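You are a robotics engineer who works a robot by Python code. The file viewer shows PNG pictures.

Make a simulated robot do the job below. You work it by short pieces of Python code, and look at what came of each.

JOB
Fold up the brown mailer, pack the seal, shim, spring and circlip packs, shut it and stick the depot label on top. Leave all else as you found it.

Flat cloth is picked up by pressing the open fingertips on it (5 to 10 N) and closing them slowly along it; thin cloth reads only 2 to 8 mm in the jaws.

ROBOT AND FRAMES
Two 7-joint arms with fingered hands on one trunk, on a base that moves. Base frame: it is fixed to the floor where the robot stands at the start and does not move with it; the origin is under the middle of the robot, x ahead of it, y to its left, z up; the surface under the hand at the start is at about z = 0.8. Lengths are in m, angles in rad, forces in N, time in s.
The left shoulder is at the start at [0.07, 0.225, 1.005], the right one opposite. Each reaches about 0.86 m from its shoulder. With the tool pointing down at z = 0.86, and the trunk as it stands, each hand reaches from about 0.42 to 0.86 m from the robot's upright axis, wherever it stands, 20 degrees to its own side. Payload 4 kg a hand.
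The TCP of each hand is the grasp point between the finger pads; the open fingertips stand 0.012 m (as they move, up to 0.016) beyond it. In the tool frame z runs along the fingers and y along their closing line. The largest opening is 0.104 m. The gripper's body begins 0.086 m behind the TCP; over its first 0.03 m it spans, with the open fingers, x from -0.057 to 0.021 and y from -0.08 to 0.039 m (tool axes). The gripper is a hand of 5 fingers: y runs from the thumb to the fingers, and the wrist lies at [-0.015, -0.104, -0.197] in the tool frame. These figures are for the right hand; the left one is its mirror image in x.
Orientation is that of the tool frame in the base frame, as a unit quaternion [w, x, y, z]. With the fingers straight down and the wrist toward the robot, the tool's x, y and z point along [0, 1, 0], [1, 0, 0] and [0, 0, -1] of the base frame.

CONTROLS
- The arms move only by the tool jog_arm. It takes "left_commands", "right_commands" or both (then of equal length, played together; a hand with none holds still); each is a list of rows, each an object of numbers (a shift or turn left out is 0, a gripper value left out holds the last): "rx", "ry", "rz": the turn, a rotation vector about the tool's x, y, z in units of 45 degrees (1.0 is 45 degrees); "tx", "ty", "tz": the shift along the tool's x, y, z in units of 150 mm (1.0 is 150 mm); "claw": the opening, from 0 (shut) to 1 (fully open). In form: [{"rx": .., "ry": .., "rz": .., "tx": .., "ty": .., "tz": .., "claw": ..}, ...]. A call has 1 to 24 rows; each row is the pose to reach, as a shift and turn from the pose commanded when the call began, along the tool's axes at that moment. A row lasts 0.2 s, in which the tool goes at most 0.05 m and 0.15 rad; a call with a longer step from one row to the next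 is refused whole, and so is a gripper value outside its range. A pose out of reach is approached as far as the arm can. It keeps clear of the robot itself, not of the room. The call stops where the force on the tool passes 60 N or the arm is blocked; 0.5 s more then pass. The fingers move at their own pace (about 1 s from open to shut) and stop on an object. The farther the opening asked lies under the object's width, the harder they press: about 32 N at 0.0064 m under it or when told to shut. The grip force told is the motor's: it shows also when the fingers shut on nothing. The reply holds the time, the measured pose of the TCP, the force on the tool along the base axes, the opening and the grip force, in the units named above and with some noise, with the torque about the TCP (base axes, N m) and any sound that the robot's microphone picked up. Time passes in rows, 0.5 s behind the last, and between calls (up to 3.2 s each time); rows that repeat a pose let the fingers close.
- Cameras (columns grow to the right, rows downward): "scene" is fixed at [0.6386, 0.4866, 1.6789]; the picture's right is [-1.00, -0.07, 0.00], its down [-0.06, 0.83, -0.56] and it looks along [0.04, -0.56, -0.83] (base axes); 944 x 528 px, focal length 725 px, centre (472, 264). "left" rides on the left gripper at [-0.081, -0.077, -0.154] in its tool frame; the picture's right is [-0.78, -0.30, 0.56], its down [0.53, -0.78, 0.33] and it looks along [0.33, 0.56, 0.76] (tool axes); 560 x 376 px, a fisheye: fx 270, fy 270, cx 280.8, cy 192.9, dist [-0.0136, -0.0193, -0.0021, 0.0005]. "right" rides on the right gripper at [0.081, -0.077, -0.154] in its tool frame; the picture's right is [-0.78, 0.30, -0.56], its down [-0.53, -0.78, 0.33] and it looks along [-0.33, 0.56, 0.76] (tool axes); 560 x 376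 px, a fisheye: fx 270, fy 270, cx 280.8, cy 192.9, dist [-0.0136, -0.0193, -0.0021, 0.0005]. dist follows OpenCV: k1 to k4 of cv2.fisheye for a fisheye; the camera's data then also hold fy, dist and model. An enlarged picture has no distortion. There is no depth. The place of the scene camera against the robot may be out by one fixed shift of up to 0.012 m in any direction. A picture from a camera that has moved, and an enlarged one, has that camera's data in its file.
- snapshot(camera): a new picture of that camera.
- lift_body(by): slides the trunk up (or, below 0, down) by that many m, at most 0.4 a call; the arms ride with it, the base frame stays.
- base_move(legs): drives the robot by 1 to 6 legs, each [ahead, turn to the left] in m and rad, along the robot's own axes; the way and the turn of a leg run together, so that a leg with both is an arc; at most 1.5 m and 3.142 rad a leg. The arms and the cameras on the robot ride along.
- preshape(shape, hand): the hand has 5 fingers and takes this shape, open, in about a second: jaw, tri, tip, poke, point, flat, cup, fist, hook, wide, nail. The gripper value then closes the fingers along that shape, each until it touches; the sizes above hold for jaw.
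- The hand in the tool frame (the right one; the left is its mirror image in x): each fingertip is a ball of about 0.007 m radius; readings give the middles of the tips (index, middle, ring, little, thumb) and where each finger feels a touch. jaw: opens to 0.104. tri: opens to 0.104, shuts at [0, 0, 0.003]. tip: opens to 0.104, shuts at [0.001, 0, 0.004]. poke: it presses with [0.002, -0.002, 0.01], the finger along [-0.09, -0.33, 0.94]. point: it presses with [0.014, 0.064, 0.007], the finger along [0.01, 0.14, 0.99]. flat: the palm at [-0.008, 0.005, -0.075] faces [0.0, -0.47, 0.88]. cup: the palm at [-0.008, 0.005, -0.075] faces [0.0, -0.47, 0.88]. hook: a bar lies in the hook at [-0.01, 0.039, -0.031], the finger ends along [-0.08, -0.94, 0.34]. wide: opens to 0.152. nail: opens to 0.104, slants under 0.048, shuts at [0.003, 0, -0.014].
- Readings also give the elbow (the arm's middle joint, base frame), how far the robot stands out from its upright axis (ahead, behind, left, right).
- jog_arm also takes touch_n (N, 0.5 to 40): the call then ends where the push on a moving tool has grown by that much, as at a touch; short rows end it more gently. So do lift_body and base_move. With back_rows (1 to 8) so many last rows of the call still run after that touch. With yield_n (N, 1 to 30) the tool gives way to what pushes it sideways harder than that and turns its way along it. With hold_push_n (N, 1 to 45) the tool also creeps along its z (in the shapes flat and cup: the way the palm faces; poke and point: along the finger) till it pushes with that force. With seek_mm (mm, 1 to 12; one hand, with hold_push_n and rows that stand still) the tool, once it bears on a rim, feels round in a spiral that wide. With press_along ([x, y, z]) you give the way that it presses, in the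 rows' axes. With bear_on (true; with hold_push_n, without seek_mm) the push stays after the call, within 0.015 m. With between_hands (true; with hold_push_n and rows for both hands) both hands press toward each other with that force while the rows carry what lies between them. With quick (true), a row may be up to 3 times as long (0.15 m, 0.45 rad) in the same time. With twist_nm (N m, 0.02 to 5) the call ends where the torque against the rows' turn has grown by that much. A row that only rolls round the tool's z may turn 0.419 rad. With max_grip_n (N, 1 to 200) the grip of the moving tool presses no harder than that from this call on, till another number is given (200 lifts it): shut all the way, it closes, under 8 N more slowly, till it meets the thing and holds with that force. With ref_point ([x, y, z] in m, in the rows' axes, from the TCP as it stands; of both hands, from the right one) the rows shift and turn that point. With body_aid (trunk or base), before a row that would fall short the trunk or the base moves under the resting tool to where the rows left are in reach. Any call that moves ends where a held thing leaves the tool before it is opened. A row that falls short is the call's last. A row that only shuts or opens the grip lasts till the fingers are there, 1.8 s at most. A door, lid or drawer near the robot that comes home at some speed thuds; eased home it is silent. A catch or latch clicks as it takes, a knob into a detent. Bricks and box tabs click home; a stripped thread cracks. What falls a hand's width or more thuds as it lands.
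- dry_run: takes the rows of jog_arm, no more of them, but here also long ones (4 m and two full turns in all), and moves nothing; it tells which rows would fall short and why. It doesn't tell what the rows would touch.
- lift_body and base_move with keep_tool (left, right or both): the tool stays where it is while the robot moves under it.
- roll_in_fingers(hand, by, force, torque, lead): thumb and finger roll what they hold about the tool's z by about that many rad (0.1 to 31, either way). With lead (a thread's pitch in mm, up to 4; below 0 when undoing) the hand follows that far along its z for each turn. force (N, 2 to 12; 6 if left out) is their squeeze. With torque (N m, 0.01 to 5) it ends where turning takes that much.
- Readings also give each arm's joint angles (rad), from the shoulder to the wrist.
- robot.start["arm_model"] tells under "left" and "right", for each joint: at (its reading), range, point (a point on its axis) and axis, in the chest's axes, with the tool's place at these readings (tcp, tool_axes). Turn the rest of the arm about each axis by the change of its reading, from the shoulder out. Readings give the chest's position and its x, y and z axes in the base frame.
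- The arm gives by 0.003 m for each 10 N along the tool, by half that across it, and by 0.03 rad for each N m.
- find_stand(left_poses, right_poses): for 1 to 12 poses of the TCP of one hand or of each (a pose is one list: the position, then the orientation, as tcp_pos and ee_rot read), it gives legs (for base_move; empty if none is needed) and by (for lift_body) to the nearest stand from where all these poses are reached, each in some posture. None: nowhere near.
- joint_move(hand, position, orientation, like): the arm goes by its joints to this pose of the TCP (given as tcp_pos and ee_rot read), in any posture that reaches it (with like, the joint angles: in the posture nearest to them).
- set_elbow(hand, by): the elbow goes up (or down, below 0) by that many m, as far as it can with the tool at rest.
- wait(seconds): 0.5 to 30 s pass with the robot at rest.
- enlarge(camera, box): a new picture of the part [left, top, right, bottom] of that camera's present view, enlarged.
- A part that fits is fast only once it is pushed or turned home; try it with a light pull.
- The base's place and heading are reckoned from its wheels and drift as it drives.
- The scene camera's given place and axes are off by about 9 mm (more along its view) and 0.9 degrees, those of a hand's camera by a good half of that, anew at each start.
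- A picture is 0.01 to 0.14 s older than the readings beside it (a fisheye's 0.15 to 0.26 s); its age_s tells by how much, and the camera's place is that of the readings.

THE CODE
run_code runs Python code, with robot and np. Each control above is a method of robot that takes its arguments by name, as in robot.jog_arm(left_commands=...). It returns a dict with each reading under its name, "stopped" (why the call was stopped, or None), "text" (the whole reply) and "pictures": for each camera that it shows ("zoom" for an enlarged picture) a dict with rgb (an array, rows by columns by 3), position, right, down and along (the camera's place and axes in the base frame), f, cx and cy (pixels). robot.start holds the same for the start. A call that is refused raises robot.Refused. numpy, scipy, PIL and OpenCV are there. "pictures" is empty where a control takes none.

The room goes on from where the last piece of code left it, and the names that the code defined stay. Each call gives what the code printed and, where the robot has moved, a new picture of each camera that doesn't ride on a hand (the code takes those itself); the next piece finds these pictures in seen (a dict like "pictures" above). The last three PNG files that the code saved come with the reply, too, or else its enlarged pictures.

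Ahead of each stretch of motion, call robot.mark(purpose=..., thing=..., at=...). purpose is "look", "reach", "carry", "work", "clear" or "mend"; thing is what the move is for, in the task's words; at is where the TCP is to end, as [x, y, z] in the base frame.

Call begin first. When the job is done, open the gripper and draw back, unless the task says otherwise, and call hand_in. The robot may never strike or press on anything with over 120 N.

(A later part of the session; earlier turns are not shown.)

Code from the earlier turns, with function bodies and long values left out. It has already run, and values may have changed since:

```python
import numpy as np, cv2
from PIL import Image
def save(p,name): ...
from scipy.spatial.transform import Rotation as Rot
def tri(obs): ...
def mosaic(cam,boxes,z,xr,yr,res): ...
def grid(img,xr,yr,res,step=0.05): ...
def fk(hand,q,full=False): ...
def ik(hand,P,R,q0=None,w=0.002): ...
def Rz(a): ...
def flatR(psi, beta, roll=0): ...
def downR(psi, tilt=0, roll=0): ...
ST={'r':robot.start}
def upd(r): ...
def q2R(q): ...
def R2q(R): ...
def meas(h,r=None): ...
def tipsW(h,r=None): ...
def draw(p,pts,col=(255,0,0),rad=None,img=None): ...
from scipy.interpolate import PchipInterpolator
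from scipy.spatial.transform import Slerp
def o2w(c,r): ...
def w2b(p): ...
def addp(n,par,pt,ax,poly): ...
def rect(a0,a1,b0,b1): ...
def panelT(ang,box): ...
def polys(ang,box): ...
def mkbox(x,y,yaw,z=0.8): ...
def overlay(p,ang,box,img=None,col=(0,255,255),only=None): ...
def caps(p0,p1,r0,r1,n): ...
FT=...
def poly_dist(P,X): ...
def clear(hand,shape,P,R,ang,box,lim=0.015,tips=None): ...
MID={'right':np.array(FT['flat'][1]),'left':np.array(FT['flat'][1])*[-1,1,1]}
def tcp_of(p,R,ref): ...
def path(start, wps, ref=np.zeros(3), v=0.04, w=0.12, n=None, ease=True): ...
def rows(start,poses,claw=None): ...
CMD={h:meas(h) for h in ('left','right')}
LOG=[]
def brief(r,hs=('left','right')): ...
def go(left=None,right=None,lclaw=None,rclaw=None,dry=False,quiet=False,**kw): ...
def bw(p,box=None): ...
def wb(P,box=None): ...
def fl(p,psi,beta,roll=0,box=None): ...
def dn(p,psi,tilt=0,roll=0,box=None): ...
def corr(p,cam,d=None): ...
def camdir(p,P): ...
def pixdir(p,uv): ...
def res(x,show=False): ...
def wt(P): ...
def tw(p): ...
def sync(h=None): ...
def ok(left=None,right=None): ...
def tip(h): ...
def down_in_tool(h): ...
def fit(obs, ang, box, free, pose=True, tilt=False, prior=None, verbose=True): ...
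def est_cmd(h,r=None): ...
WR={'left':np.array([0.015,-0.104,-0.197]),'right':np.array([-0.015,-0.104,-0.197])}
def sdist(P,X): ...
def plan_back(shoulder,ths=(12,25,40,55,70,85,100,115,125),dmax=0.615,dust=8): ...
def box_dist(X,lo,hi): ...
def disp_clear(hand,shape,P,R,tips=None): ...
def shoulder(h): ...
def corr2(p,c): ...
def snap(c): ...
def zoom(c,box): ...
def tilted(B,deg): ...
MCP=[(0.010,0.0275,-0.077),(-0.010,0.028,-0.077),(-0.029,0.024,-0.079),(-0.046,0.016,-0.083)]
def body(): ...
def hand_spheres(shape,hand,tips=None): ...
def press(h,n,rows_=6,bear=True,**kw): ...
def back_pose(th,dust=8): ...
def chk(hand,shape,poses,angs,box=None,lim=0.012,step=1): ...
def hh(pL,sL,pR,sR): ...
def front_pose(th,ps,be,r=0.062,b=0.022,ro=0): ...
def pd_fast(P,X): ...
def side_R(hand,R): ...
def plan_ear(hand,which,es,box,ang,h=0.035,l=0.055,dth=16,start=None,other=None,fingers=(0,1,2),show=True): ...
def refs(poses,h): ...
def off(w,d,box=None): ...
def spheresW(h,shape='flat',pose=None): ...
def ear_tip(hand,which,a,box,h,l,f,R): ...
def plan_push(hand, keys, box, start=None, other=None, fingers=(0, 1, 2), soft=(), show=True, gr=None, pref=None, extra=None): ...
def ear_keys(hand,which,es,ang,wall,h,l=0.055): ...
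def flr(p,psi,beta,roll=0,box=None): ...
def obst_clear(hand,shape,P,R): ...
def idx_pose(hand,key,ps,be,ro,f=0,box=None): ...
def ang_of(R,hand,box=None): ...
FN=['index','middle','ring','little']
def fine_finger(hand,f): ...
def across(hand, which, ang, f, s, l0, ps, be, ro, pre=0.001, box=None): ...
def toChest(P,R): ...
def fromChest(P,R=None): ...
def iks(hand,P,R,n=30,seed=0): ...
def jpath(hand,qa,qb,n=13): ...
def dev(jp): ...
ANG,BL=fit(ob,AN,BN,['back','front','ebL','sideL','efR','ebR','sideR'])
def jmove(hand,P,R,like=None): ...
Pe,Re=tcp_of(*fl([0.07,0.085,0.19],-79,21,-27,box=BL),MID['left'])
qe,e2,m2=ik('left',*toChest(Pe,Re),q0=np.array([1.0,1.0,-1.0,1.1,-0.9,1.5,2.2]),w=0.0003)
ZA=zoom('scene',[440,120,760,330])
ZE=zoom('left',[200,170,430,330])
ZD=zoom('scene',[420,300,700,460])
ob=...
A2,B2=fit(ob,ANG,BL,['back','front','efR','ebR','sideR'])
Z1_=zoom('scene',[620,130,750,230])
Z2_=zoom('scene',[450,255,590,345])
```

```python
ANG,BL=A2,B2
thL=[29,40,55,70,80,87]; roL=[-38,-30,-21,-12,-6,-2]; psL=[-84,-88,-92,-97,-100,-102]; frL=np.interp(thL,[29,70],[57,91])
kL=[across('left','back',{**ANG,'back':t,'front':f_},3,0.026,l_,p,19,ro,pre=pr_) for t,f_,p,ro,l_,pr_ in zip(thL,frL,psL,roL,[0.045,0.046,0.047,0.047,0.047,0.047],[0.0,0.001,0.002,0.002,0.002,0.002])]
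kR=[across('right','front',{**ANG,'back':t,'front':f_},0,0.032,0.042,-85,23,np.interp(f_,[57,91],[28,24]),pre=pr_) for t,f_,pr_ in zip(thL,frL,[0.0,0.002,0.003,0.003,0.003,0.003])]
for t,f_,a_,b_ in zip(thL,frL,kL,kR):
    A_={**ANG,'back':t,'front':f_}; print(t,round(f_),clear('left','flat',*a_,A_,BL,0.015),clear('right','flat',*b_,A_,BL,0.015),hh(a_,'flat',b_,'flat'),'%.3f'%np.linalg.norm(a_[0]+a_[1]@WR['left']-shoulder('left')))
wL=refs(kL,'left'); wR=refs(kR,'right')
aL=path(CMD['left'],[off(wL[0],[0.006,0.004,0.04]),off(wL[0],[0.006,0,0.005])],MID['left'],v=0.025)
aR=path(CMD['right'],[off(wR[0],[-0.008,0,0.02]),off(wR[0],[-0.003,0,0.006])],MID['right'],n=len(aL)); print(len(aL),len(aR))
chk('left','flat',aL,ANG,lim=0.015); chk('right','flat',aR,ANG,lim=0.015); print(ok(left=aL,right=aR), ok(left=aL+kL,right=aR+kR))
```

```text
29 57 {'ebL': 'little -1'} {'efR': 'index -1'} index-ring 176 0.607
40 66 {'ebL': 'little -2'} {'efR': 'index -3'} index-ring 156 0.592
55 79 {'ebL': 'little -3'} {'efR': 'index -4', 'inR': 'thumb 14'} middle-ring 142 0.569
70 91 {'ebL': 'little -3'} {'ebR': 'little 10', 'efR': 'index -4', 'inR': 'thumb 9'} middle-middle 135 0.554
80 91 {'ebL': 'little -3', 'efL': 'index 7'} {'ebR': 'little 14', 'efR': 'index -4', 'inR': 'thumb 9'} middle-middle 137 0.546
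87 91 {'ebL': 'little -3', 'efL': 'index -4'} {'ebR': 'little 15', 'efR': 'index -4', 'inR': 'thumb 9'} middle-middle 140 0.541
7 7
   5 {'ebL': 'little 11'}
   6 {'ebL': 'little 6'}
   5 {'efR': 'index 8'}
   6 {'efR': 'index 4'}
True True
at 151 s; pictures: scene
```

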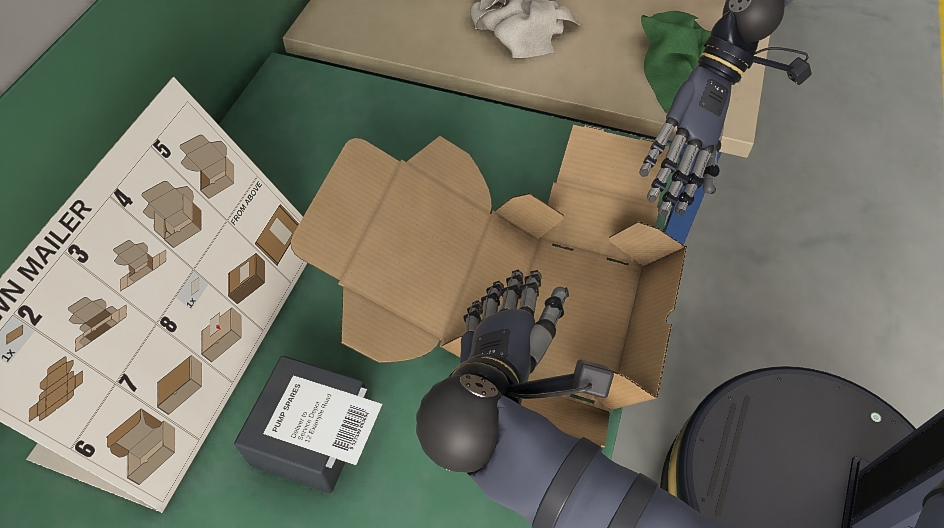

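```python
robot.mark(purpose='reach',thing='ears of the front and back walls',at=aL[-1][0].round(3).tolist())
r=go(left=aL,right=aR)
print(wb(tipsW('left'),BL).round(3)); print(wb(tipsW('right'),BL).round(3))
Z1_=zoom('scene',[590,170,720,270]); save(Z1_,'a.png'); save(zoom('left',[170,90,330,260]),'b.png'); save(zoom('right',[240,60,400,220]),'c.png')
```

```text
t 153.4 stopped: None
  left tcp [0.6191 0.0929 0.8697] F [0.3, 0.6, -0.5] T [-0.01, 0.03, 0.01] w 0.0959 gf 0.0 err [ 0.3  0.2 -0.9] rot [ 0.1 -0.  -0.2] q [ 1.16  0.76 -1.35  0.74 -0.82  1.52  2.1 ]
  right tcp [ 0.4417 -0.1942  0.8646] F [-0.2, 0.2, 0.1] T [0.0, -0.03, 0.01] w 0.0003 gf 0.1 err [ 2.4 -0.5 -1.7] rot [ 0.2  0.4 -0.2] q [ 1.85  0.46 -2.44  1.9   0.47  0.01  0.49]
  > left joints allow a turn about the tool's z of: [0.175, -0.698]
  > right joints allow a turn about the tool's z of: [2.967, -0.175]
[[0.089 0.054 0.104]
 [0.108 0.049 0.086]
 [0.124 0.067 0.077]
 [0.138 0.095 0.072]
 [0.064 0.088 0.135]]
[[-0.086 -0.09   0.086]
 [-0.065 -0.078  0.091]
 [-0.047 -0.084  0.105]
 [-0.029 -0.105  0.124]
 [-0.116 -0.134  0.093]]
at 153 s; pictures: scene, a.png, b.png, c.png
```

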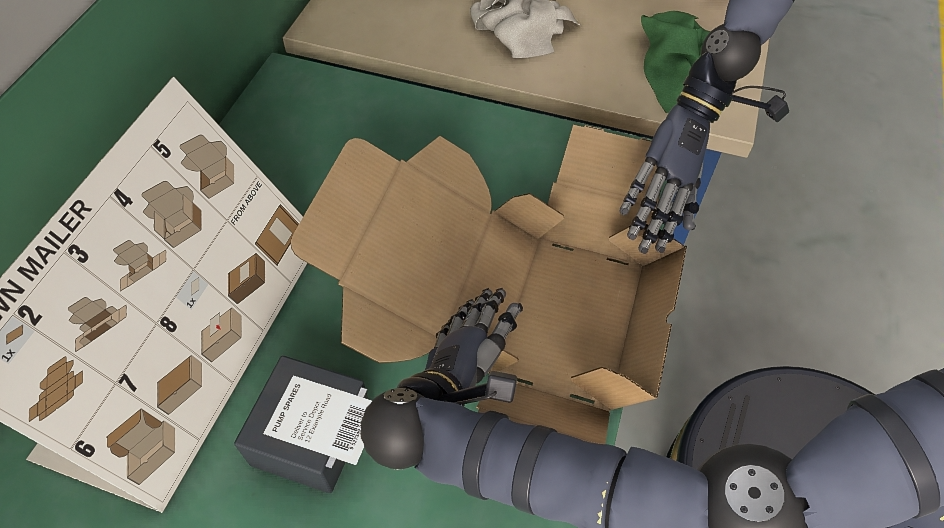

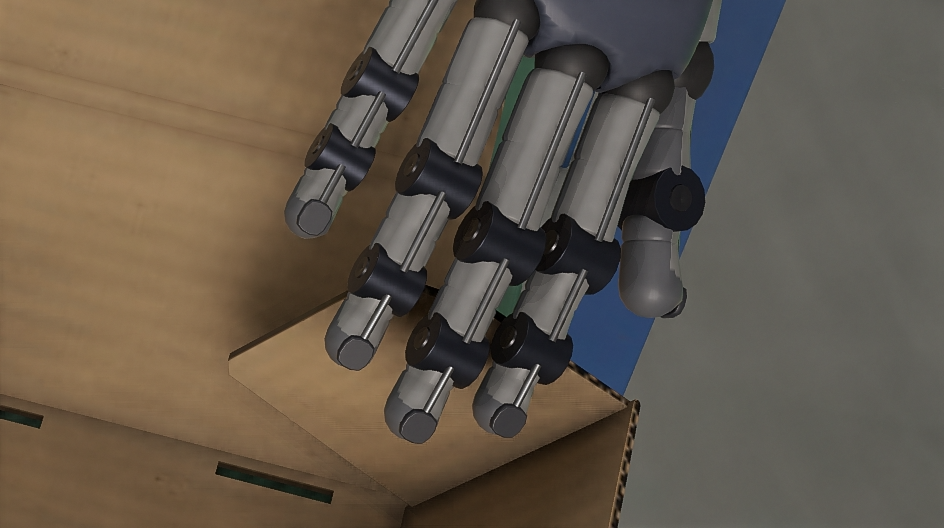

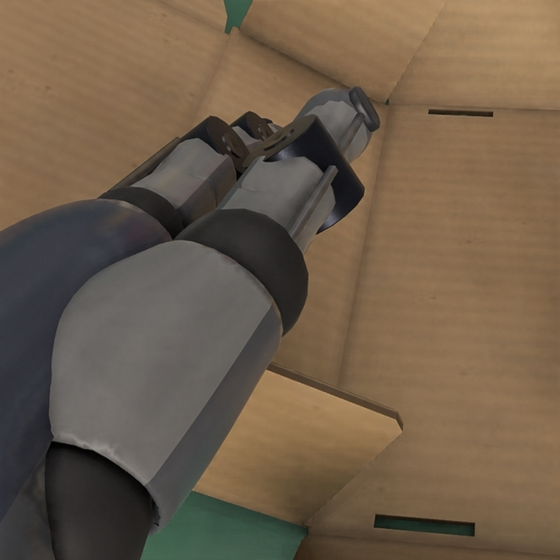

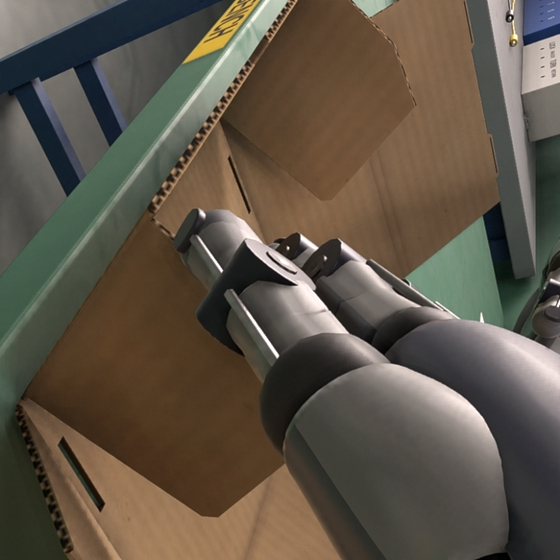

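```python
kL=[across('left','back',{**ANG,'back':t,'front':f_},3,0.026,l_,p,19,ro,pre=pr_) for t,f_,p,ro,l_,pr_ in zip(thL,frL,psL,roL,[0.045,0.046,0.047,0.047,0.047,0.047],[0.001,0.0025,0.003,0.003,0.003,0.003])]
wL=refs(kL,'left'); wR=[off(w_,[-0.002,0,0]) for w_ in refs(kR,'right')]
def pair(sL,wl,rl,sR,wr,rr,per):
    # both hands through matched waypoints, per = rows for each leg
    s=np.r_[0,np.cumsum(per)]; N=int(round(s[-1])); u=np.arange(1,N+1)/N; k=0.15
    u=np.where(u<k,u*u/(2*k),np.where(u>1-k,(1-k)-(1-u)**2/(2*k),u-k/2))/(1-k); t=np.clip(u*s[-1],0,s[-1]); out=[]
    for st,w_,ref in ((sL,wl,rl),(sR,wr,rr)):
        Ps=np.array([st[0]+st[1]@ref]+[p for p,_ in w_]); Rm=Slerp(s,Rot.from_matrix([st[1]]+[R for _,R in w_]))(t).as_matrix(); out.append(list(zip(PchipInterpolator(s,Ps)(t)-Rm@ref,Rm)))
    return out
pL,pR=pair(CMD['left'],wL[:4],MID['left'],CMD['right'],wR[:4],MID['right'],[1.5,3,3.5,4])
robot.mark(purpose='work',thing='front and back walls of the mailer',at=pL[-1][0].round(3).tolist())
if ok(left=pL,right=pR): r=go(left=pL,right=pR)
ZA=zoom('scene',[440,160,760,420]); save(ZA,'a.png'); save(snap('left'),'b.png'); save(snap('right'),'c.png')
```

```text
t 156.1 stopped: None
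  left tcp [0.5803 0.1323 0.8464] F [-0.2, 0.1, -0.1] T [-0.03, 0.0, 0.0] w 0.0959 gf 0.0 err [-0.3  0.7 -0.3] rot [-0.1  0.1  0. ] q [ 1.06  1.01 -1.31  1.18 -0.92  1.36  1.68]
  right tcp [ 0.493  -0.2077  0.8431] F [0.2, -0.6, 1.4] T [0.11, 0.06, 0.03] w 0.0003 gf 0.0 err [ 1.4 -0.1 -1.6] rot [ 0.4  0.2 -0.2] q [ 1.82  0.31 -2.52  1.62  0.52  0.22  0.58]
  > right_touch: [[0.0157, 0.064, -0.0487], -, -, -, -]
  > left joints allow a turn about the tool's z of: [5.061, -0.873]
  > right joints allow a turn about the tool's z of: [3.142, -4.538]
at 156 s; pictures: scene, a.png, b.png, c.png
```

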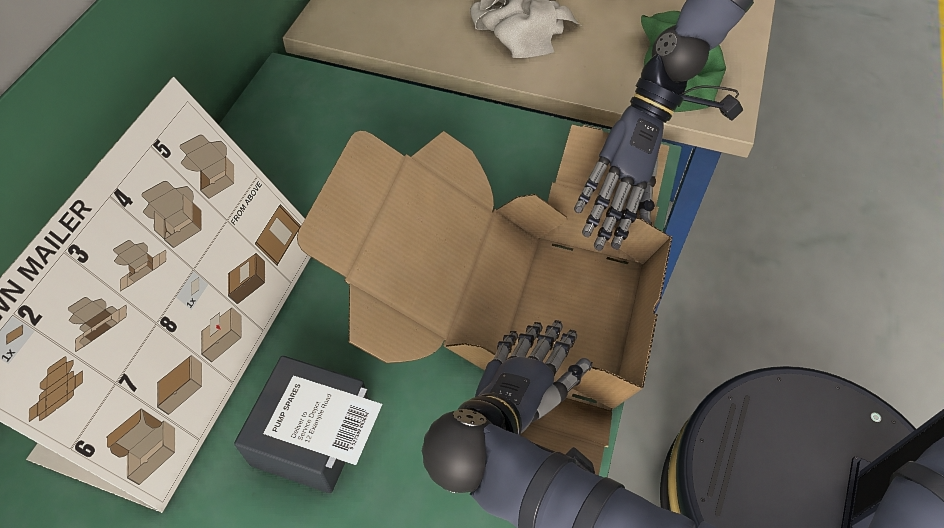

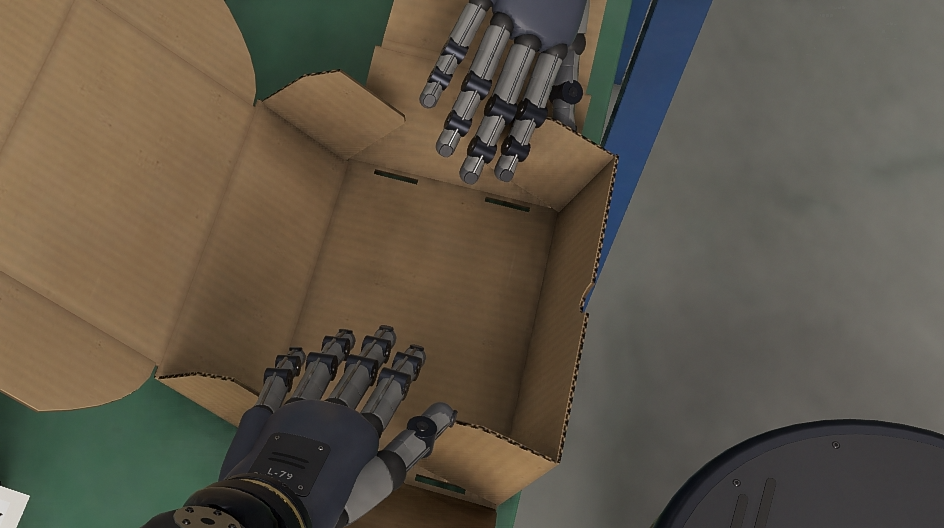

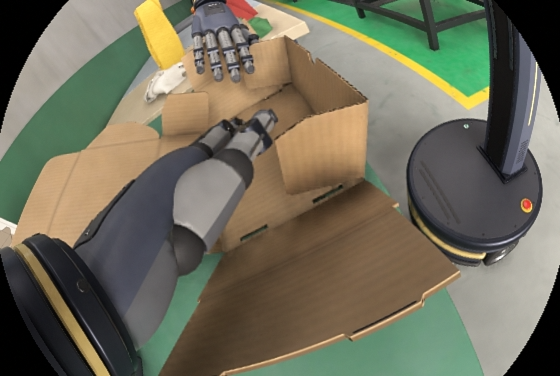

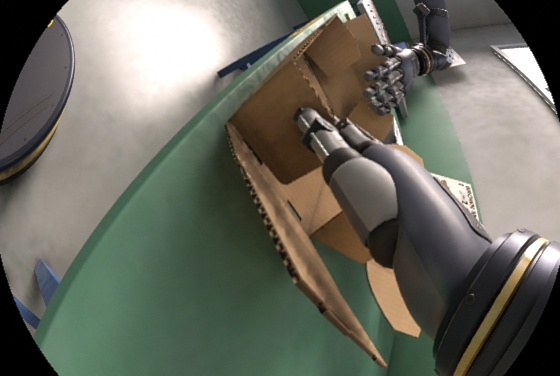

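```python
ob=[(ZA,'base',(0.057,-0.1123),(375,172)),(ZA,'base',(0.025,-0.1123),(417,181)),(ZA,'base',(-0.025,-0.1123),(486,199)),(ZA,'base',(-0.057,-0.1123),(529,209)),(ZA,'base',(-0.025,0.1123),(416,477)),(ZA,'base',(-0.057,0.1123),(464,490)),
(ZA,'efR',(-0.1594,-0.1155,.0015),(616,157)),(ZA,'efL',(-0.1594,0.1155,.0015),(560,461)),(ZA,'efL',(-0.1424,0.1877,.0015),(456,423)),(ZA,'ebR',(0.1424,-0.1877,.0015),(340,71)),(ZA,'ebR',(0.0847,-0.1877,.0015),(404,114)),(ZA,'ebL',(0.1594,0.1155,.0015),(160,377)),(ZA,'ebL',(0.1424,0.1877,.0015),(234,378)),(ZA,'dustL',(0.2271,0.1813),(38,411))]
A2,B2=fit(ob,{**ANG,'front':75},BL,['back','front','efL','ebR','ebL'])
P,R=meas('right'); tp=P+R@np.array([0.0157,0.064,-0.0487]); Rp,t=panelT(A2,B2)['efR']; loc=Rp.T@(tp-t); print('touch in box',wb(tp,B2),'h,l,z',-loc[0]-0.0777,-loc[1]-0.1155,loc[2])
def fine_finger(hand,f,bend=0.008,r1=0.0078):
    T=np.array(FT['flat'][f]); m=np.array(MCP[f]); d=T-m; nn=np.array([0,d[2],-d[1]]); nn/=np.linalg.norm(nn); mid=m+d*0.52+nn*bend*np.linalg.norm(d)/0.086
    c=np.array(caps(T,mid,0.007,r1,30)+caps(mid,m,r1,0.009,20))
    if hand=='left': c[:,0]*=-1
    return c
c=fine_finger('right',0); print('gap model',(pd_fast(polys(A2,B2)['efR'],c[:,:3]@R.T+P)-c[:,3]).min())
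ZL_=zoom('left',[180,0,280,95]); 
cc=np.vstack([fine_finger('right',f)[[0,14,29,49]] for f in range(4)])
Z1_=zoom('scene',[560,150,690,260]); Image.fromarray(draw(Z1_,cc[:,:3]@R.T+P,rad=0.0075)).save('a.png')
P,R=meas('left'); cc=np.vstack([fine_finger('left',f)[[0,14,29,49]] for f in range(4)]); ZR_=zoom('right',[355,45,425,120]); Image.fromarray(draw(ZR_,cc[:,:3]@R.T+P,rad=0.0075)).save('b.png')
Z2_=zoom('scene',[480,305,600,390]); Image.fromarray(draw(Z2_,cc[:,:3]@R.T+P,rad=0.0075)).save('c.png')
```

```text
fit [  0.5361  -0.0308 -13.1161  33.3721  70.8547  93.6589  86.8639  81.3619] ['back', 'front', 'efL', 'ebR', 'ebL'] res mm [1.2 0.5 0.8 0.2 0.9 1.7 4.  3.9 6.9 1.7 1.2 2.3 0.4 3.1] table [0.0899 0.3716 0.    ]
touch in box [-0.0395 -0.1233  0.0868] h,l,z 0.0680169870070809 0.06417590597608032 -0.005244545192378806
gap model -0.004910725229376212
at 156 s; pictures: a.png, b.png, c.png
```

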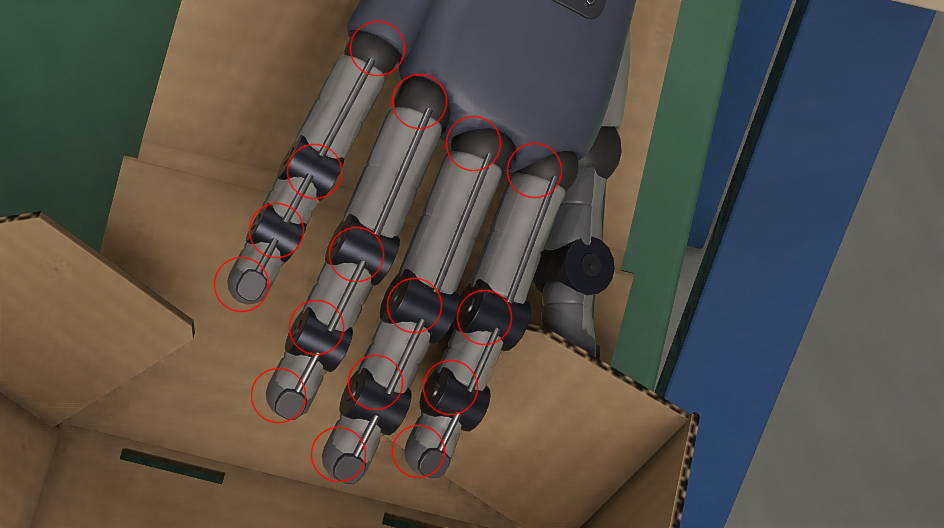

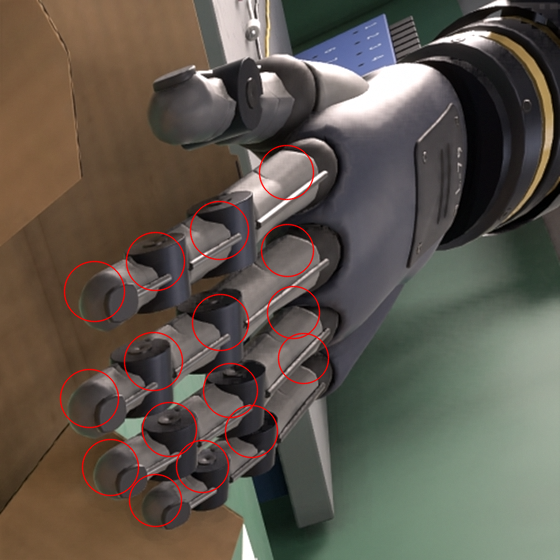

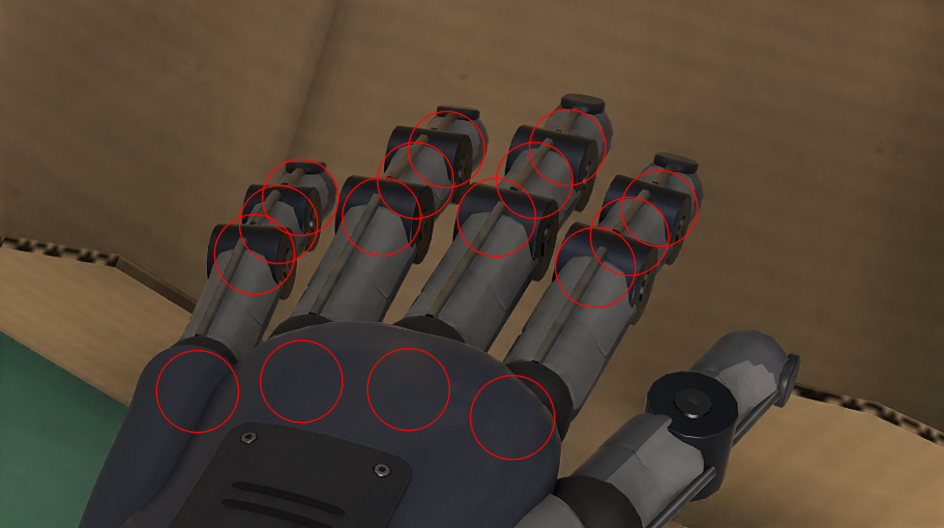

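```python
ZF=zoom('scene',[540,215,720,410]); save(ZF,'a.png')
ZG=zoom('left',[250,25,390,210]); save(ZG,'b.png')
ZH_=zoom('right',[215,50,350,200]); save(ZH_,'c.png')
```

```text
at 156 s; pictures: a.png, b.png, c.png
```

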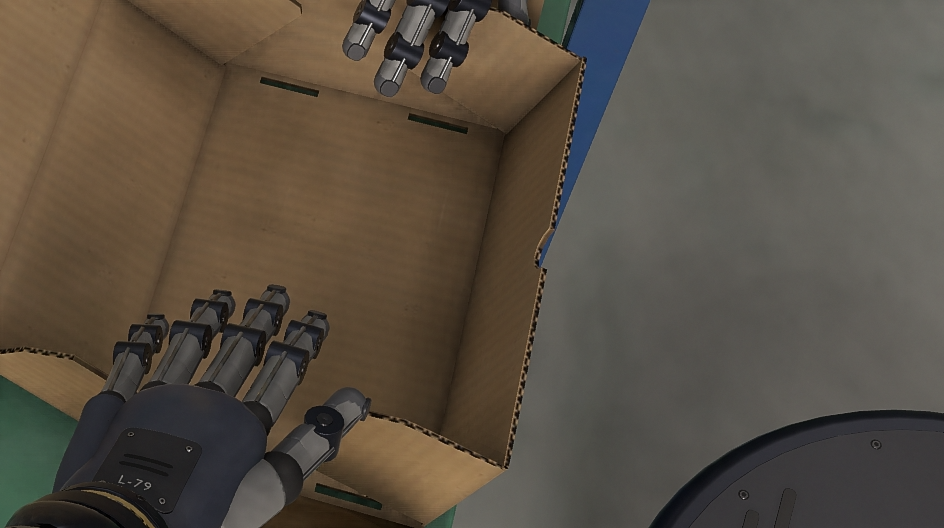

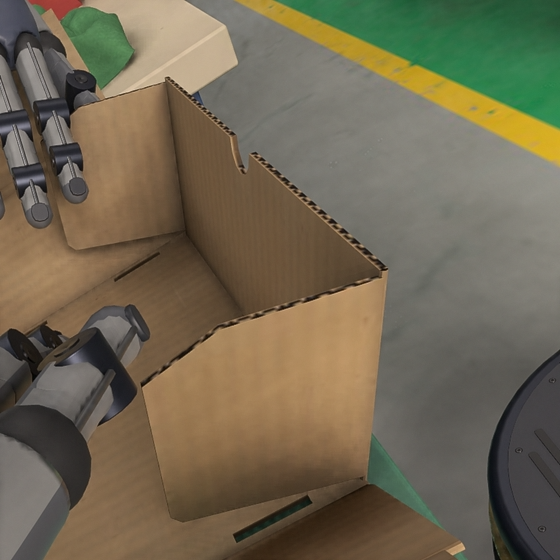

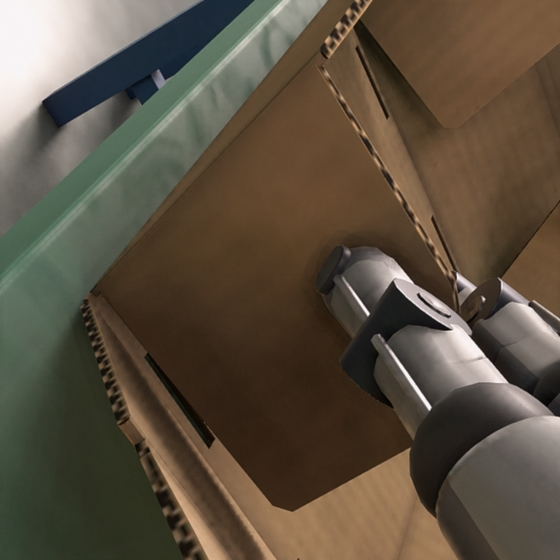

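```python
ob=[(ZF,'base',(0.057,-0.1123),(261,80)),(ZF,'base',(0.025,-0.1123),(318,93)),(ZF,'base',(-0.025,-0.1123),(409,117)),(ZF,'base',(-0.057,-0.1123),(467,131)),(ZF,'base',(-0.025,0.1123),(315,488)),(ZF,'base',(-0.057,0.1123),(382,507)),
(ZF,'front',(-0.1605,-0.1165,.0015),(583,58)),(ZF,'front',(-0.1605,0.1165,.0015),(507,467)),(ZF,'efL',(-0.1554,0.1623,.0015),(405,423)),
(ZG,'front',(-0.1605,-0.1165,.0015),(168,78)),(ZG,'front',(-0.1605,0.1165,.0015),(385,269)),(ZG,'efL',(-0.1554,0.1623,.0015),(219,328)),(ZG,'efL',(-0.1424,0.1877,.0015),(142,385)),(ZG,'efL',(-0.0807,0.1838,0),(184,521)),(ZG,'efR',(-0.0807,-0.1838),(80,249)),
(ZH_,'efR',(-0.0807,-0.1838,0),(272,505)),(ZH_,'efR',(-0.0847,-0.1877,0),(293,511)),(ZH_,'efR',(-0.1594,-0.1155,0.0015),(322,66)),
(ZA,'ebR',(0.1424,-0.1877,.0015),(340,71)),(ZA,'ebR',(0.0847,-0.1877,.0015),(404,114)),(ZA,'ebL',(0.1594,0.1155,.0015),(160,377)),(ZA,'ebL',(0.1424,0.1877,.0015),(234,378)),(ZA,'dustL',(0.2271,0.1813),(38,411))]
A2,B2=fit(ob,{**ANG,'front':75},BL,['back','front','efL','efR','ebR','ebL'])
P,R=meas('right'); tp=P+R@np.array([0.0157,0.064,-0.0487]); Rp,t=panelT(A2,B2)['efR']; loc=Rp.T@(tp-t); print('touch in box',wb(tp,B2),'h,l,z',-loc[0]-0.0777,-loc[1]-0.1155,loc[2])
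c=fine_finger('right',0); print('gap model',(pd_fast(polys(A2,B2)['efR'],c[:,:3]@R.T+P)-c[:,3]).min())
P,R=meas('left')
X,e=tri([(Z2_,(692,401)),(ZG,(66,347)),(ZR_,(256,95))]); print('hub',R.T@(X-P),e)
X,e=tri([(Z2_,(692,401)),(ZG,(66,347))]); print('hub',R.T@(X-P),e)
print(ST['r']['left_fingertips'][4])
```

```text
fit [  0.5366  -0.0303 -13.4481  33.697   73.3719  95.2818  76.5757  86.6325  81.4889] ['back', 'front', 'efL', 'efR', 'ebR', 'ebL'] res mm [0.7 0.7 0.4 0.2 0.6 0.8 1.1 1.5 0.9 4.8 0.9 1.1 1.  1.3 4.4 3.3 3.6 3.9 1.2 1.  2.8 0.2 2.9] table [0.0904 0.3723 0.    ]
touch in box [-0.0393 -0.1242  0.0868] h,l,z 0.07068823108700202 0.061597230237349046 0.007287293294354206
gap model 0.003777216457512436
hub [-0.0367  0.0426 -0.0665] [0.0016716713669608326, 0.0010981254792763464, 0.002723412512762065]
hub [-0.038   0.042  -0.0661] [0.0002759422220085724, 0.0002759422220085578]
[-0.0412, 0.0565, -0.0464]
at 156 s; pictures: none, as the robot has not moved
```

```python
ANG,BL=A2,B2; ANG['efR']=81; ANG['front']=73.4
_hs_old=hand_spheres if '_hs_old' not in globals() else _hs_old
def fine_thumb(hand):
    c=np.array(caps(np.array([0.0405,0.0567,-0.0468]),np.array([0.040,0.0378,-0.058]),0.0075,0.008,12)+caps(np.array([0.040,0.0378,-0.058]),np.array([0.030,0.006,-0.078]),0.008,0.010,12))
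    if hand=='left': c[:,0]*=-1
    return c
def hand_spheres(shape,hand,tips=None):
    if shape!='flat' or tips is not None: return _hs_old(shape,hand,tips)
    S,N=body(); S=[np.array(s) for s in S]
    for f,n in enumerate(FN): c=fine_finger('right',f)[::3]; S+=list(c); N+=[n]*len(c)
    c=list(fine_thumb('right')[::2])+caps((0.030,0.0,-0.081),(0.016,-0.032,-0.1),0.013,0.016,4); S+=[np.array(s) for s in c]; N+=['thumb']*len(c); S=np.array(S)
    if hand=='left': S[:,0]*=-1
    return S,np.array(N)
# right: follow the arc of the touched point
Pm,Rm=meas('right'); ax=np.array([0.011,0.0622,-0.055]); c0=wb(CMD['right'][0]+CMD['right'][1]@ax,BL); cm=wb(Pm+Rm@ax,BL); print(c0,cm,ang_of(CMD['right'][1],'right'))
def arcR(dth,db,ro,be,dz):
    v=cm[[0,2]]-[-0.0777,0.0015]; t=np.radians(dth); v2=np.array([v[0]*np.cos(t)+v[1]*np.sin(t),-v[0]*np.sin(t)+v[1]*np.cos(t)])
    p=c0+[v2[0]-v[0],db,v2[1]-v[1]+dz]; R=BL['R']@side_R('right',flatR(-85,be,ro)); return bw(p,BL)-R@ax,R
kR=[arcR(6,0.002,27,24,-0.0005),arcR(12,0.004,30,25,-0.001),arcR(17,0.006,33,26,-0.0015)]
for th in (50,60,70,80,87): print(th,clear('right','flat',*kR[-1],{**ANG,'front':90.5,'efR':88,'back':th},BL,0.015))
thL=[33.7,45,57,70,80,87]; roL=[-48,-40,-31,-21,-12,-7]; psL=[-78,-82,-86,-90,-93,-95]; ebs=[82,84,86,88,90,90]
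kL=[across('left','back',{**ANG,'back':t,'ebL':e},3,0.042,0.033,p,13,ro,pre=pr_) for t,p,ro,e,pr_ in zip(thL,psL,roL,ebs,[0.0,0.0015,0.002,0.002,0.0015,0.001])]
for t,e,a_ in zip(thL,ebs,kL):
    A_={**ANG,'back':t,'front':90.5,'ebL':e}; print(t,clear('left','flat',*a_,A_,BL,0.012),hh(a_,'flat',kR[-1],'flat'),'%.3f'%np.linalg.norm(a_[0]+a_[1]@WR['left']-shoulder('left')),obst_clear('left','flat',*a_)[:2],wb(a_[0]+a_[1]@fine_thumb('left')[0,:3],BL).round(3))
```

```text
[-0.0389 -0.1263  0.0953] [-0.037  -0.1262  0.0942] [-84.  23.  24.]
50 {'ebR': 'little 13', 'efR': 'index -3', 'inR': 'thumb 5'}
60 {'ebR': 'little 7', 'efR': 'index -3', 'inR': 'thumb 5'}
70 {'ebR': 'little 9', 'efR': 'index -3', 'inR': 'thumb 5'}
80 {'ebR': 'little 11', 'efR': 'index -3', 'inR': 'thumb 5'}
87 {'ebR': 'middle 13', 'efR': 'index -3', 'inR': 'thumb 5'}
33.7 {'back': 'little 6', 'lid': 'little 9', 'ebL': 'little -1', 'inL': 'wrist 7'} index-ring 123 0.606 ['palm 89', 'palm 64'] [0.07  0.076 0.131]
45 {'back': 'little 9', 'ebL': 'little -3', 'inL': 'wrist 7'} middle-ring 116 0.591 ['palm 105', 'palm 79'] [0.042 0.081 0.129]
57 {'ebL': 'little -3', 'inL': 'wrist 8'} middle-ring 110 0.576 ['palm 122', 'palm 94'] [0.014 0.087 0.122]
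70 {'ebL': 'little -3', 'inL': 'wrist 6'} middle-middle 109 0.560 ['palm 139', 'palm 109'] [-0.013  0.095  0.109]
80 {'ebL': 'little -2', 'efL': 'thumb 8', 'inL': 'wrist 0'} middle-middle 110 0.549 ['wrist 151', 'wrist 120'] [-0.032  0.102  0.094]
87 {'ebL': 'little -2', 'efL': 'thumb -4', 'inL': 'wrist -5'} middle-middle 112 0.544 ['wrist 157', 'wrist 125'] [-0.043  0.107  0.084]
at 156 s; pictures: none, as the robot has not moved
```

```python
psL=[-81,-83,-86,-90,-93,-95]
kL=[across('left','back',{**ANG,'back':t,'ebL':e},3,0.041,l_,p,13,ro,pre=pr_) for t,p,ro,e,pr_,l_ in zip(thL,psL,roL,ebs,[0.0,0.0015,0.002,0.002,0.0015,0.001],[0.035,0.034,0.033,0.033,0.033,0.033])]
wL=refs(kL,'left'); wR=refs(kR,'right'); cur=refs([CMD['left']],'left')[0]
print(wb(cur[0],BL),wb(wL[0][0],BL))
w1=(bw([0.045,0.052,0.108],BL),BL['R']@flatR(-90,16,-24)); w2=off(wL[0],[-0.006,0.004,0.034]); w3=off(wL[0],[0.005,0,0.004])
pL,pR=pair(CMD['left'],[w1,w2,w3],MID['left'],CMD['right'],wR,MID['right'],[3.5,4,3.5])
chk('left','flat',pL,{**ANG,'front':85},lim=0.014)
print(ok(left=pL,right=pR),ok(left=pL+kL))
```

```text
[0.0157 0.0669 0.0791] [0.1054 0.0411 0.0814]
   0 {'ebL': 'little 13'}
   8 {'ebL': 'little 14'}
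   9 {'ebL': 'little 8'}
   10 {'back': 'little 10', 'lid': 'little 10', 'ebL': 'little 5'}
True True
at 156 s; pictures: scene
```

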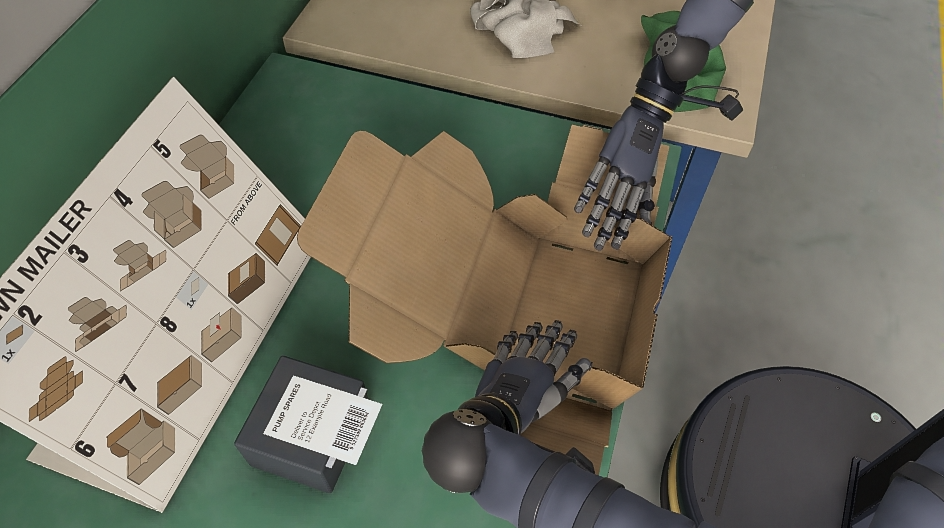

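```python
robot.mark(purpose='mend',thing='ears of the front and back walls',at=pL[-1][0].round(3).tolist())
r=go(left=pL,right=pR)
print(wb(tipsW('left'),BL).round(3)); print(wb(tipsW('right'),BL).round(3))
ZA=zoom('scene',[440,160,760,420]); save(ZA,'a.png')
Image.fromarray(overlay(ZA,{**ANG,'front':90,'efR':88},BL,only=['base','front','efL','efR','ebL','back'])).save('b.png'); save(snap('right'),'c.png')
```

```text
t 158.9 stopped: None
  left tcp [0.6046 0.0766 0.8687] F [0.0, 0.4, 0.4] T [0.01, -0.01, -0.02] w 0.0959 gf 0.1 err [-0.2 -0.3  0.6] rot [-0.1 -0.2 -0.1] q [ 1.09  0.74 -1.32  0.69 -0.68  1.54  2.19]
  right tcp [ 0.5286 -0.2106  0.8365] F [0.5, -0.5, 1.7] T [0.14, 0.09, 0.0] w 0.0962 gf 0.0 err [ 0.7 -0.7 -0.1] rot [0.3 0.3 0. ] q [ 1.78  0.26 -2.5   1.52  0.45  0.2   0.51]
  > right_touch: [[0.0167, 0.06, -0.0553], -, -, -, [0.0384, 0.063, -0.046]]
  > left joints allow a turn about the tool's z of: [0.175, -0.698]
  > right joints allow a turn about the tool's z of: [2.967, -4.363]
[[0.095 0.044 0.106]
 [0.111 0.038 0.087]
 [0.124 0.056 0.073]
 [0.134 0.085 0.062]
 [0.07  0.079 0.137]]
[[-0.003 -0.088  0.05 ]
 [ 0.016 -0.072  0.056]
 [ 0.034 -0.077  0.072]
 [ 0.051 -0.096  0.093]
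 [-0.033 -0.131  0.057]]
at 159 s; pictures: scene, a.png, b.png, c.png
```

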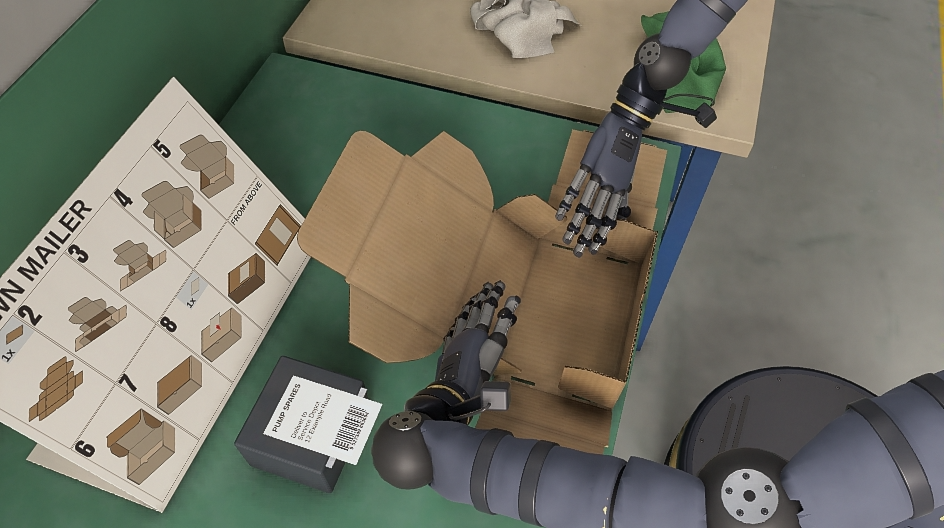

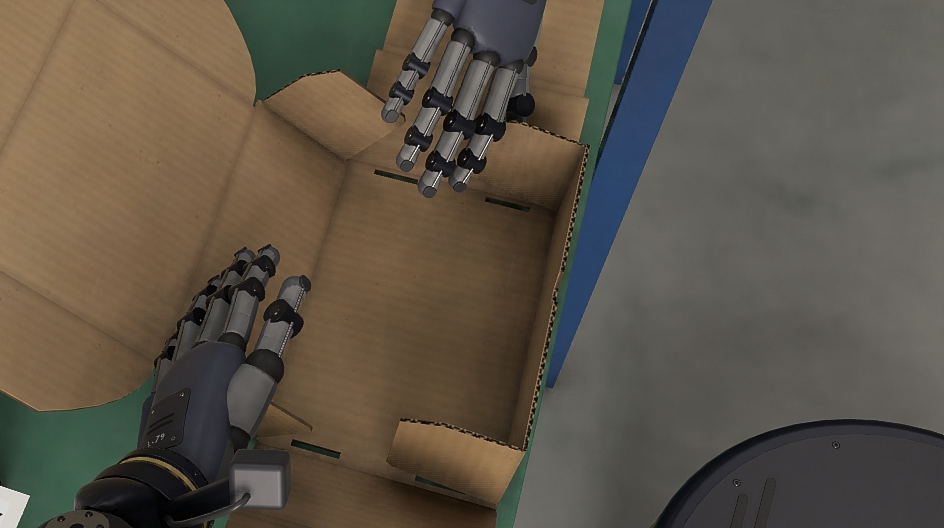

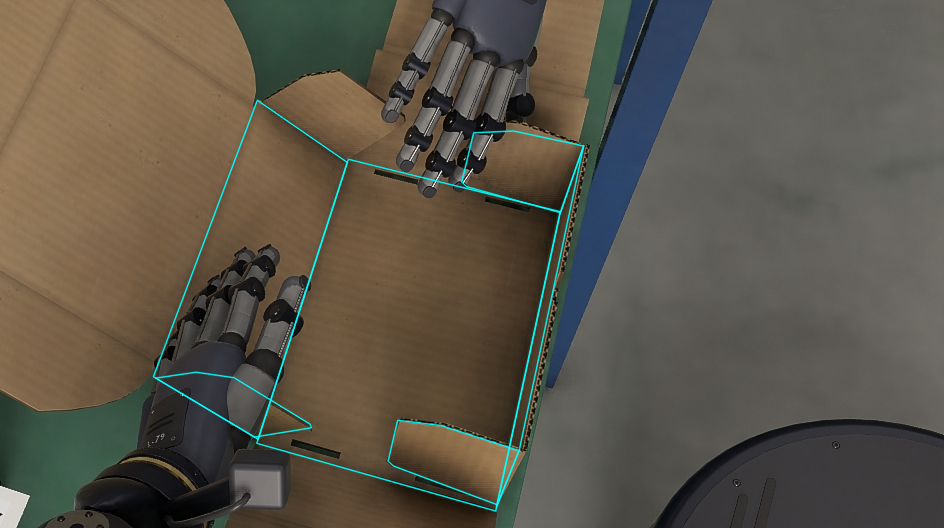

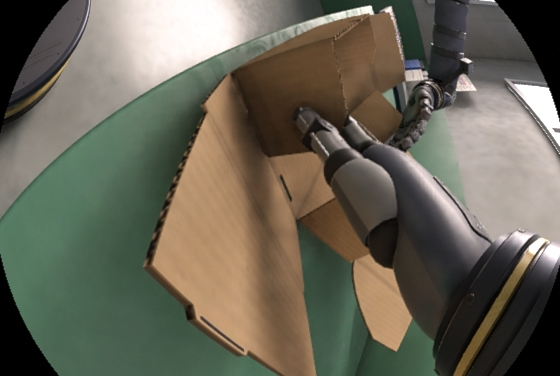

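```python
ANG['front']=88; ANG['efR']=82
ebs=[82,84,87,90,92,93]
kL=[across('left','back',{**ANG,'back':t,'ebL':e},3,0.041,l_,p,13,ro,pre=pr_) for t,p,ro,e,pr_,l_ in zip(thL,psL,roL,ebs,[0.0005,0.002,0.0025,0.0025,0.002,0.0015],[0.035,0.034,0.033,0.033,0.033,0.033])]
wL=refs(kL,'left'); pL=path(CMD['left'],wL[:5],MID['left'],v=0.012,w=0.07); print(len(pL))
robot.mark(purpose='work',thing='back wall of the mailer',at=pL[-1][0].round(3).tolist())
if ok(left=pL): r=go(left=pL)
brief(r,('right',))
ZA=zoom('scene',[440,160,760,420]); save(ZA,'a.png'); save(snap('left'),'b.png'); save(snap('right'),'c.png')
```

```text
14
t 162.3 stopped: None
  left tcp [0.5662 0.1099 0.8298] F [0.5, -0.3, 4.4] T [-0.16, -0.25, 0.03] w 0.0959 gf 0.2 err [ 0.2 -0.7  3.5] rot [-0.3 -0.7  0.1] q [ 0.94  1.02 -1.25  1.23 -0.82  1.25  1.65]
  > left_touch: [-, -, -, [0.0509, 0.042, -0.0593], -]
  > right_touch: [[0.0161, 0.0598, -0.0522], -, -, -, [0.0395, 0.0614, -0.0463]]
  > left joints allow a turn about the tool's z of: [5.061, -0.873]
t 162.3 stopped: None
  right tcp [ 0.5285 -0.2101  0.8364] F [0.8, 0.3, 3.8] T [0.17, 0.15, 0.03] w 0.0002 gf 0.0 err [ 0.6 -0.2 -0.2] rot [0.3 0.3 0. ] q [ 1.78  0.26 -2.5   1.52  0.45  0.2   0.51]
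  > left_touch: [-, -, -, [0.0509, 0.042, -0.0593], -]
  > right_touch: [[0.0161, 0.0598, -0.0522], -, -, -, [0.0395, 0.0614, -0.0463]]
  > left joints allow a turn about the tool's z of: [5.061, -0.873]
at 162 s; pictures: scene, a.png, b.png, c.png
```

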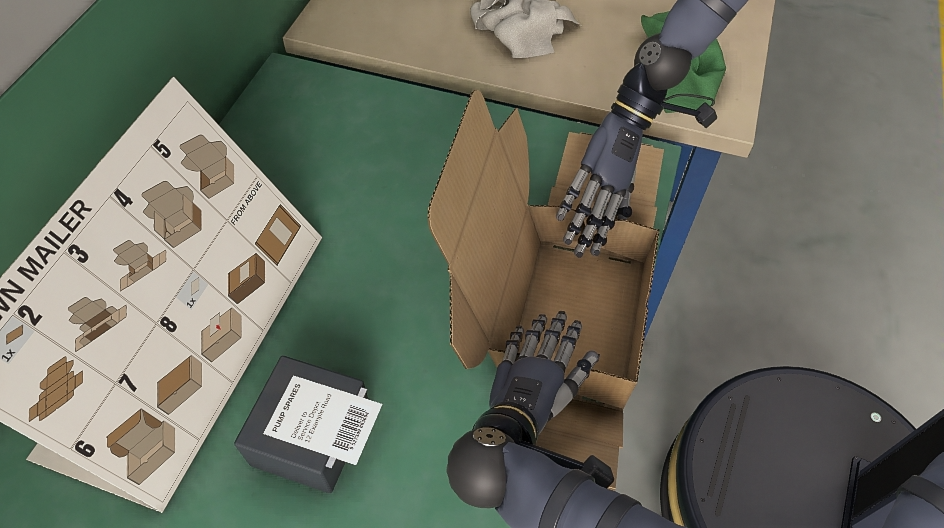

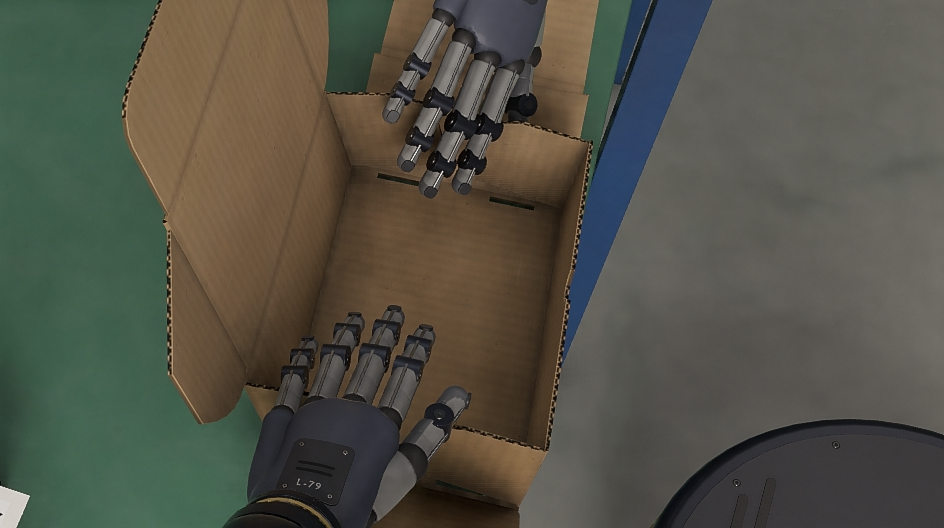

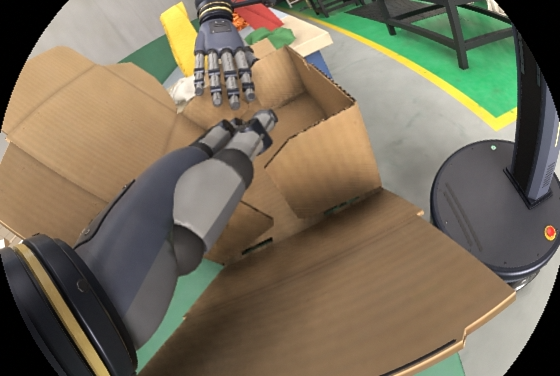

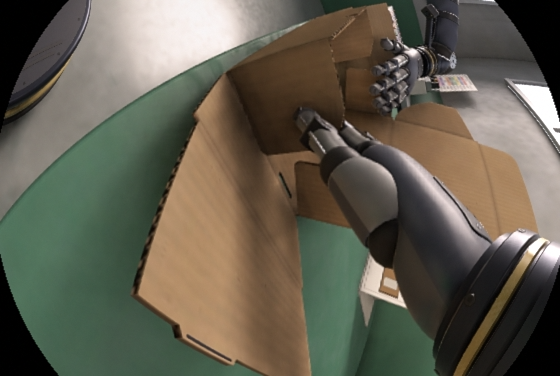

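```python
ZF=zoom('scene',[410,80,700,420]); save(ZF,'a.png'); print(ZF['rgb'].shape)
ob=[(ZA,'base',(0.057,-0.1123),(378,176)),(ZA,'base',(-0.025,-0.1123),(490,200)),(ZA,'base',(-0.057,-0.1123),(534,208)),(ZA,'base',(-0.025,0.1123),(437,484)),
(ZA,'front',(-0.1605,-0.1165,.0015),(590,142)),(ZA,'front',(-0.1605,0.1165,.0015),(548,449)),(ZA,'sideL',(-0.0787,0.1185,.0015),(517,509)),
(ZA,'ebR',(0.1594,-0.1155,.0015),(327,93)),(ZA,'ebL',(0.1594,0.1155,.0015),(246,384)),(ZA,'lid',(0.3113,0.1076,.0015),(164,222)),(ZA,'dustL',(0.2779,0.1813,.0015),(170,373)),(ZA,'dustL',(0.2271,0.1813,.0015),(201,422)),(ZA,'sideR',(0.0787,-0.2022),(376,54)),(ZA,'sideR',(-0.0787,-0.2022),(588,95))]
A2,B2=fit(ob,{**ANG,'back':80},BL,['back','front','dustL','sideR','lid'])
Image.fromarray(overlay(ZF,A2,B2)).save('b.png')
P,R=meas('left'); tp=P+R@np.array([0.0509,0.042,-0.0593]); print('touch',wb(tp,B2)); Rp,t=panelT(A2,B2)['back']; loc=Rp.T@(tp-t); print('h,b,l',loc[0]-0.0777,loc[1],loc[2]-0.0015)
print(wb(tipsW('left'),B2).round(3))
```

```text
(528, 944, 3)
fit [  0.5284  -0.0288 -10.8547  74.5148  88.7776   9.8573  26.7836  -3.785 ] ['back', 'front', 'dustL', 'sideR', 'lid'] res mm [0.8 0.9 0.4 2.4 1.  1.8 1.6 0.3 0.3 0.1 0.7 0.7 1.3 1.1] table [0.0821 0.3717 0.    ]
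touch [0.0725 0.115  0.0877]
h,b,l 0.08171343082537082 0.11497768076981907 0.027995011867073566
[[ 0.003  0.058  0.081]
 [ 0.025  0.045  0.073]
 [ 0.048  0.055  0.072]
 [ 0.071  0.077  0.073]
 [-0.02   0.102  0.097]]
at 162 s; pictures: a.png, b.png
```

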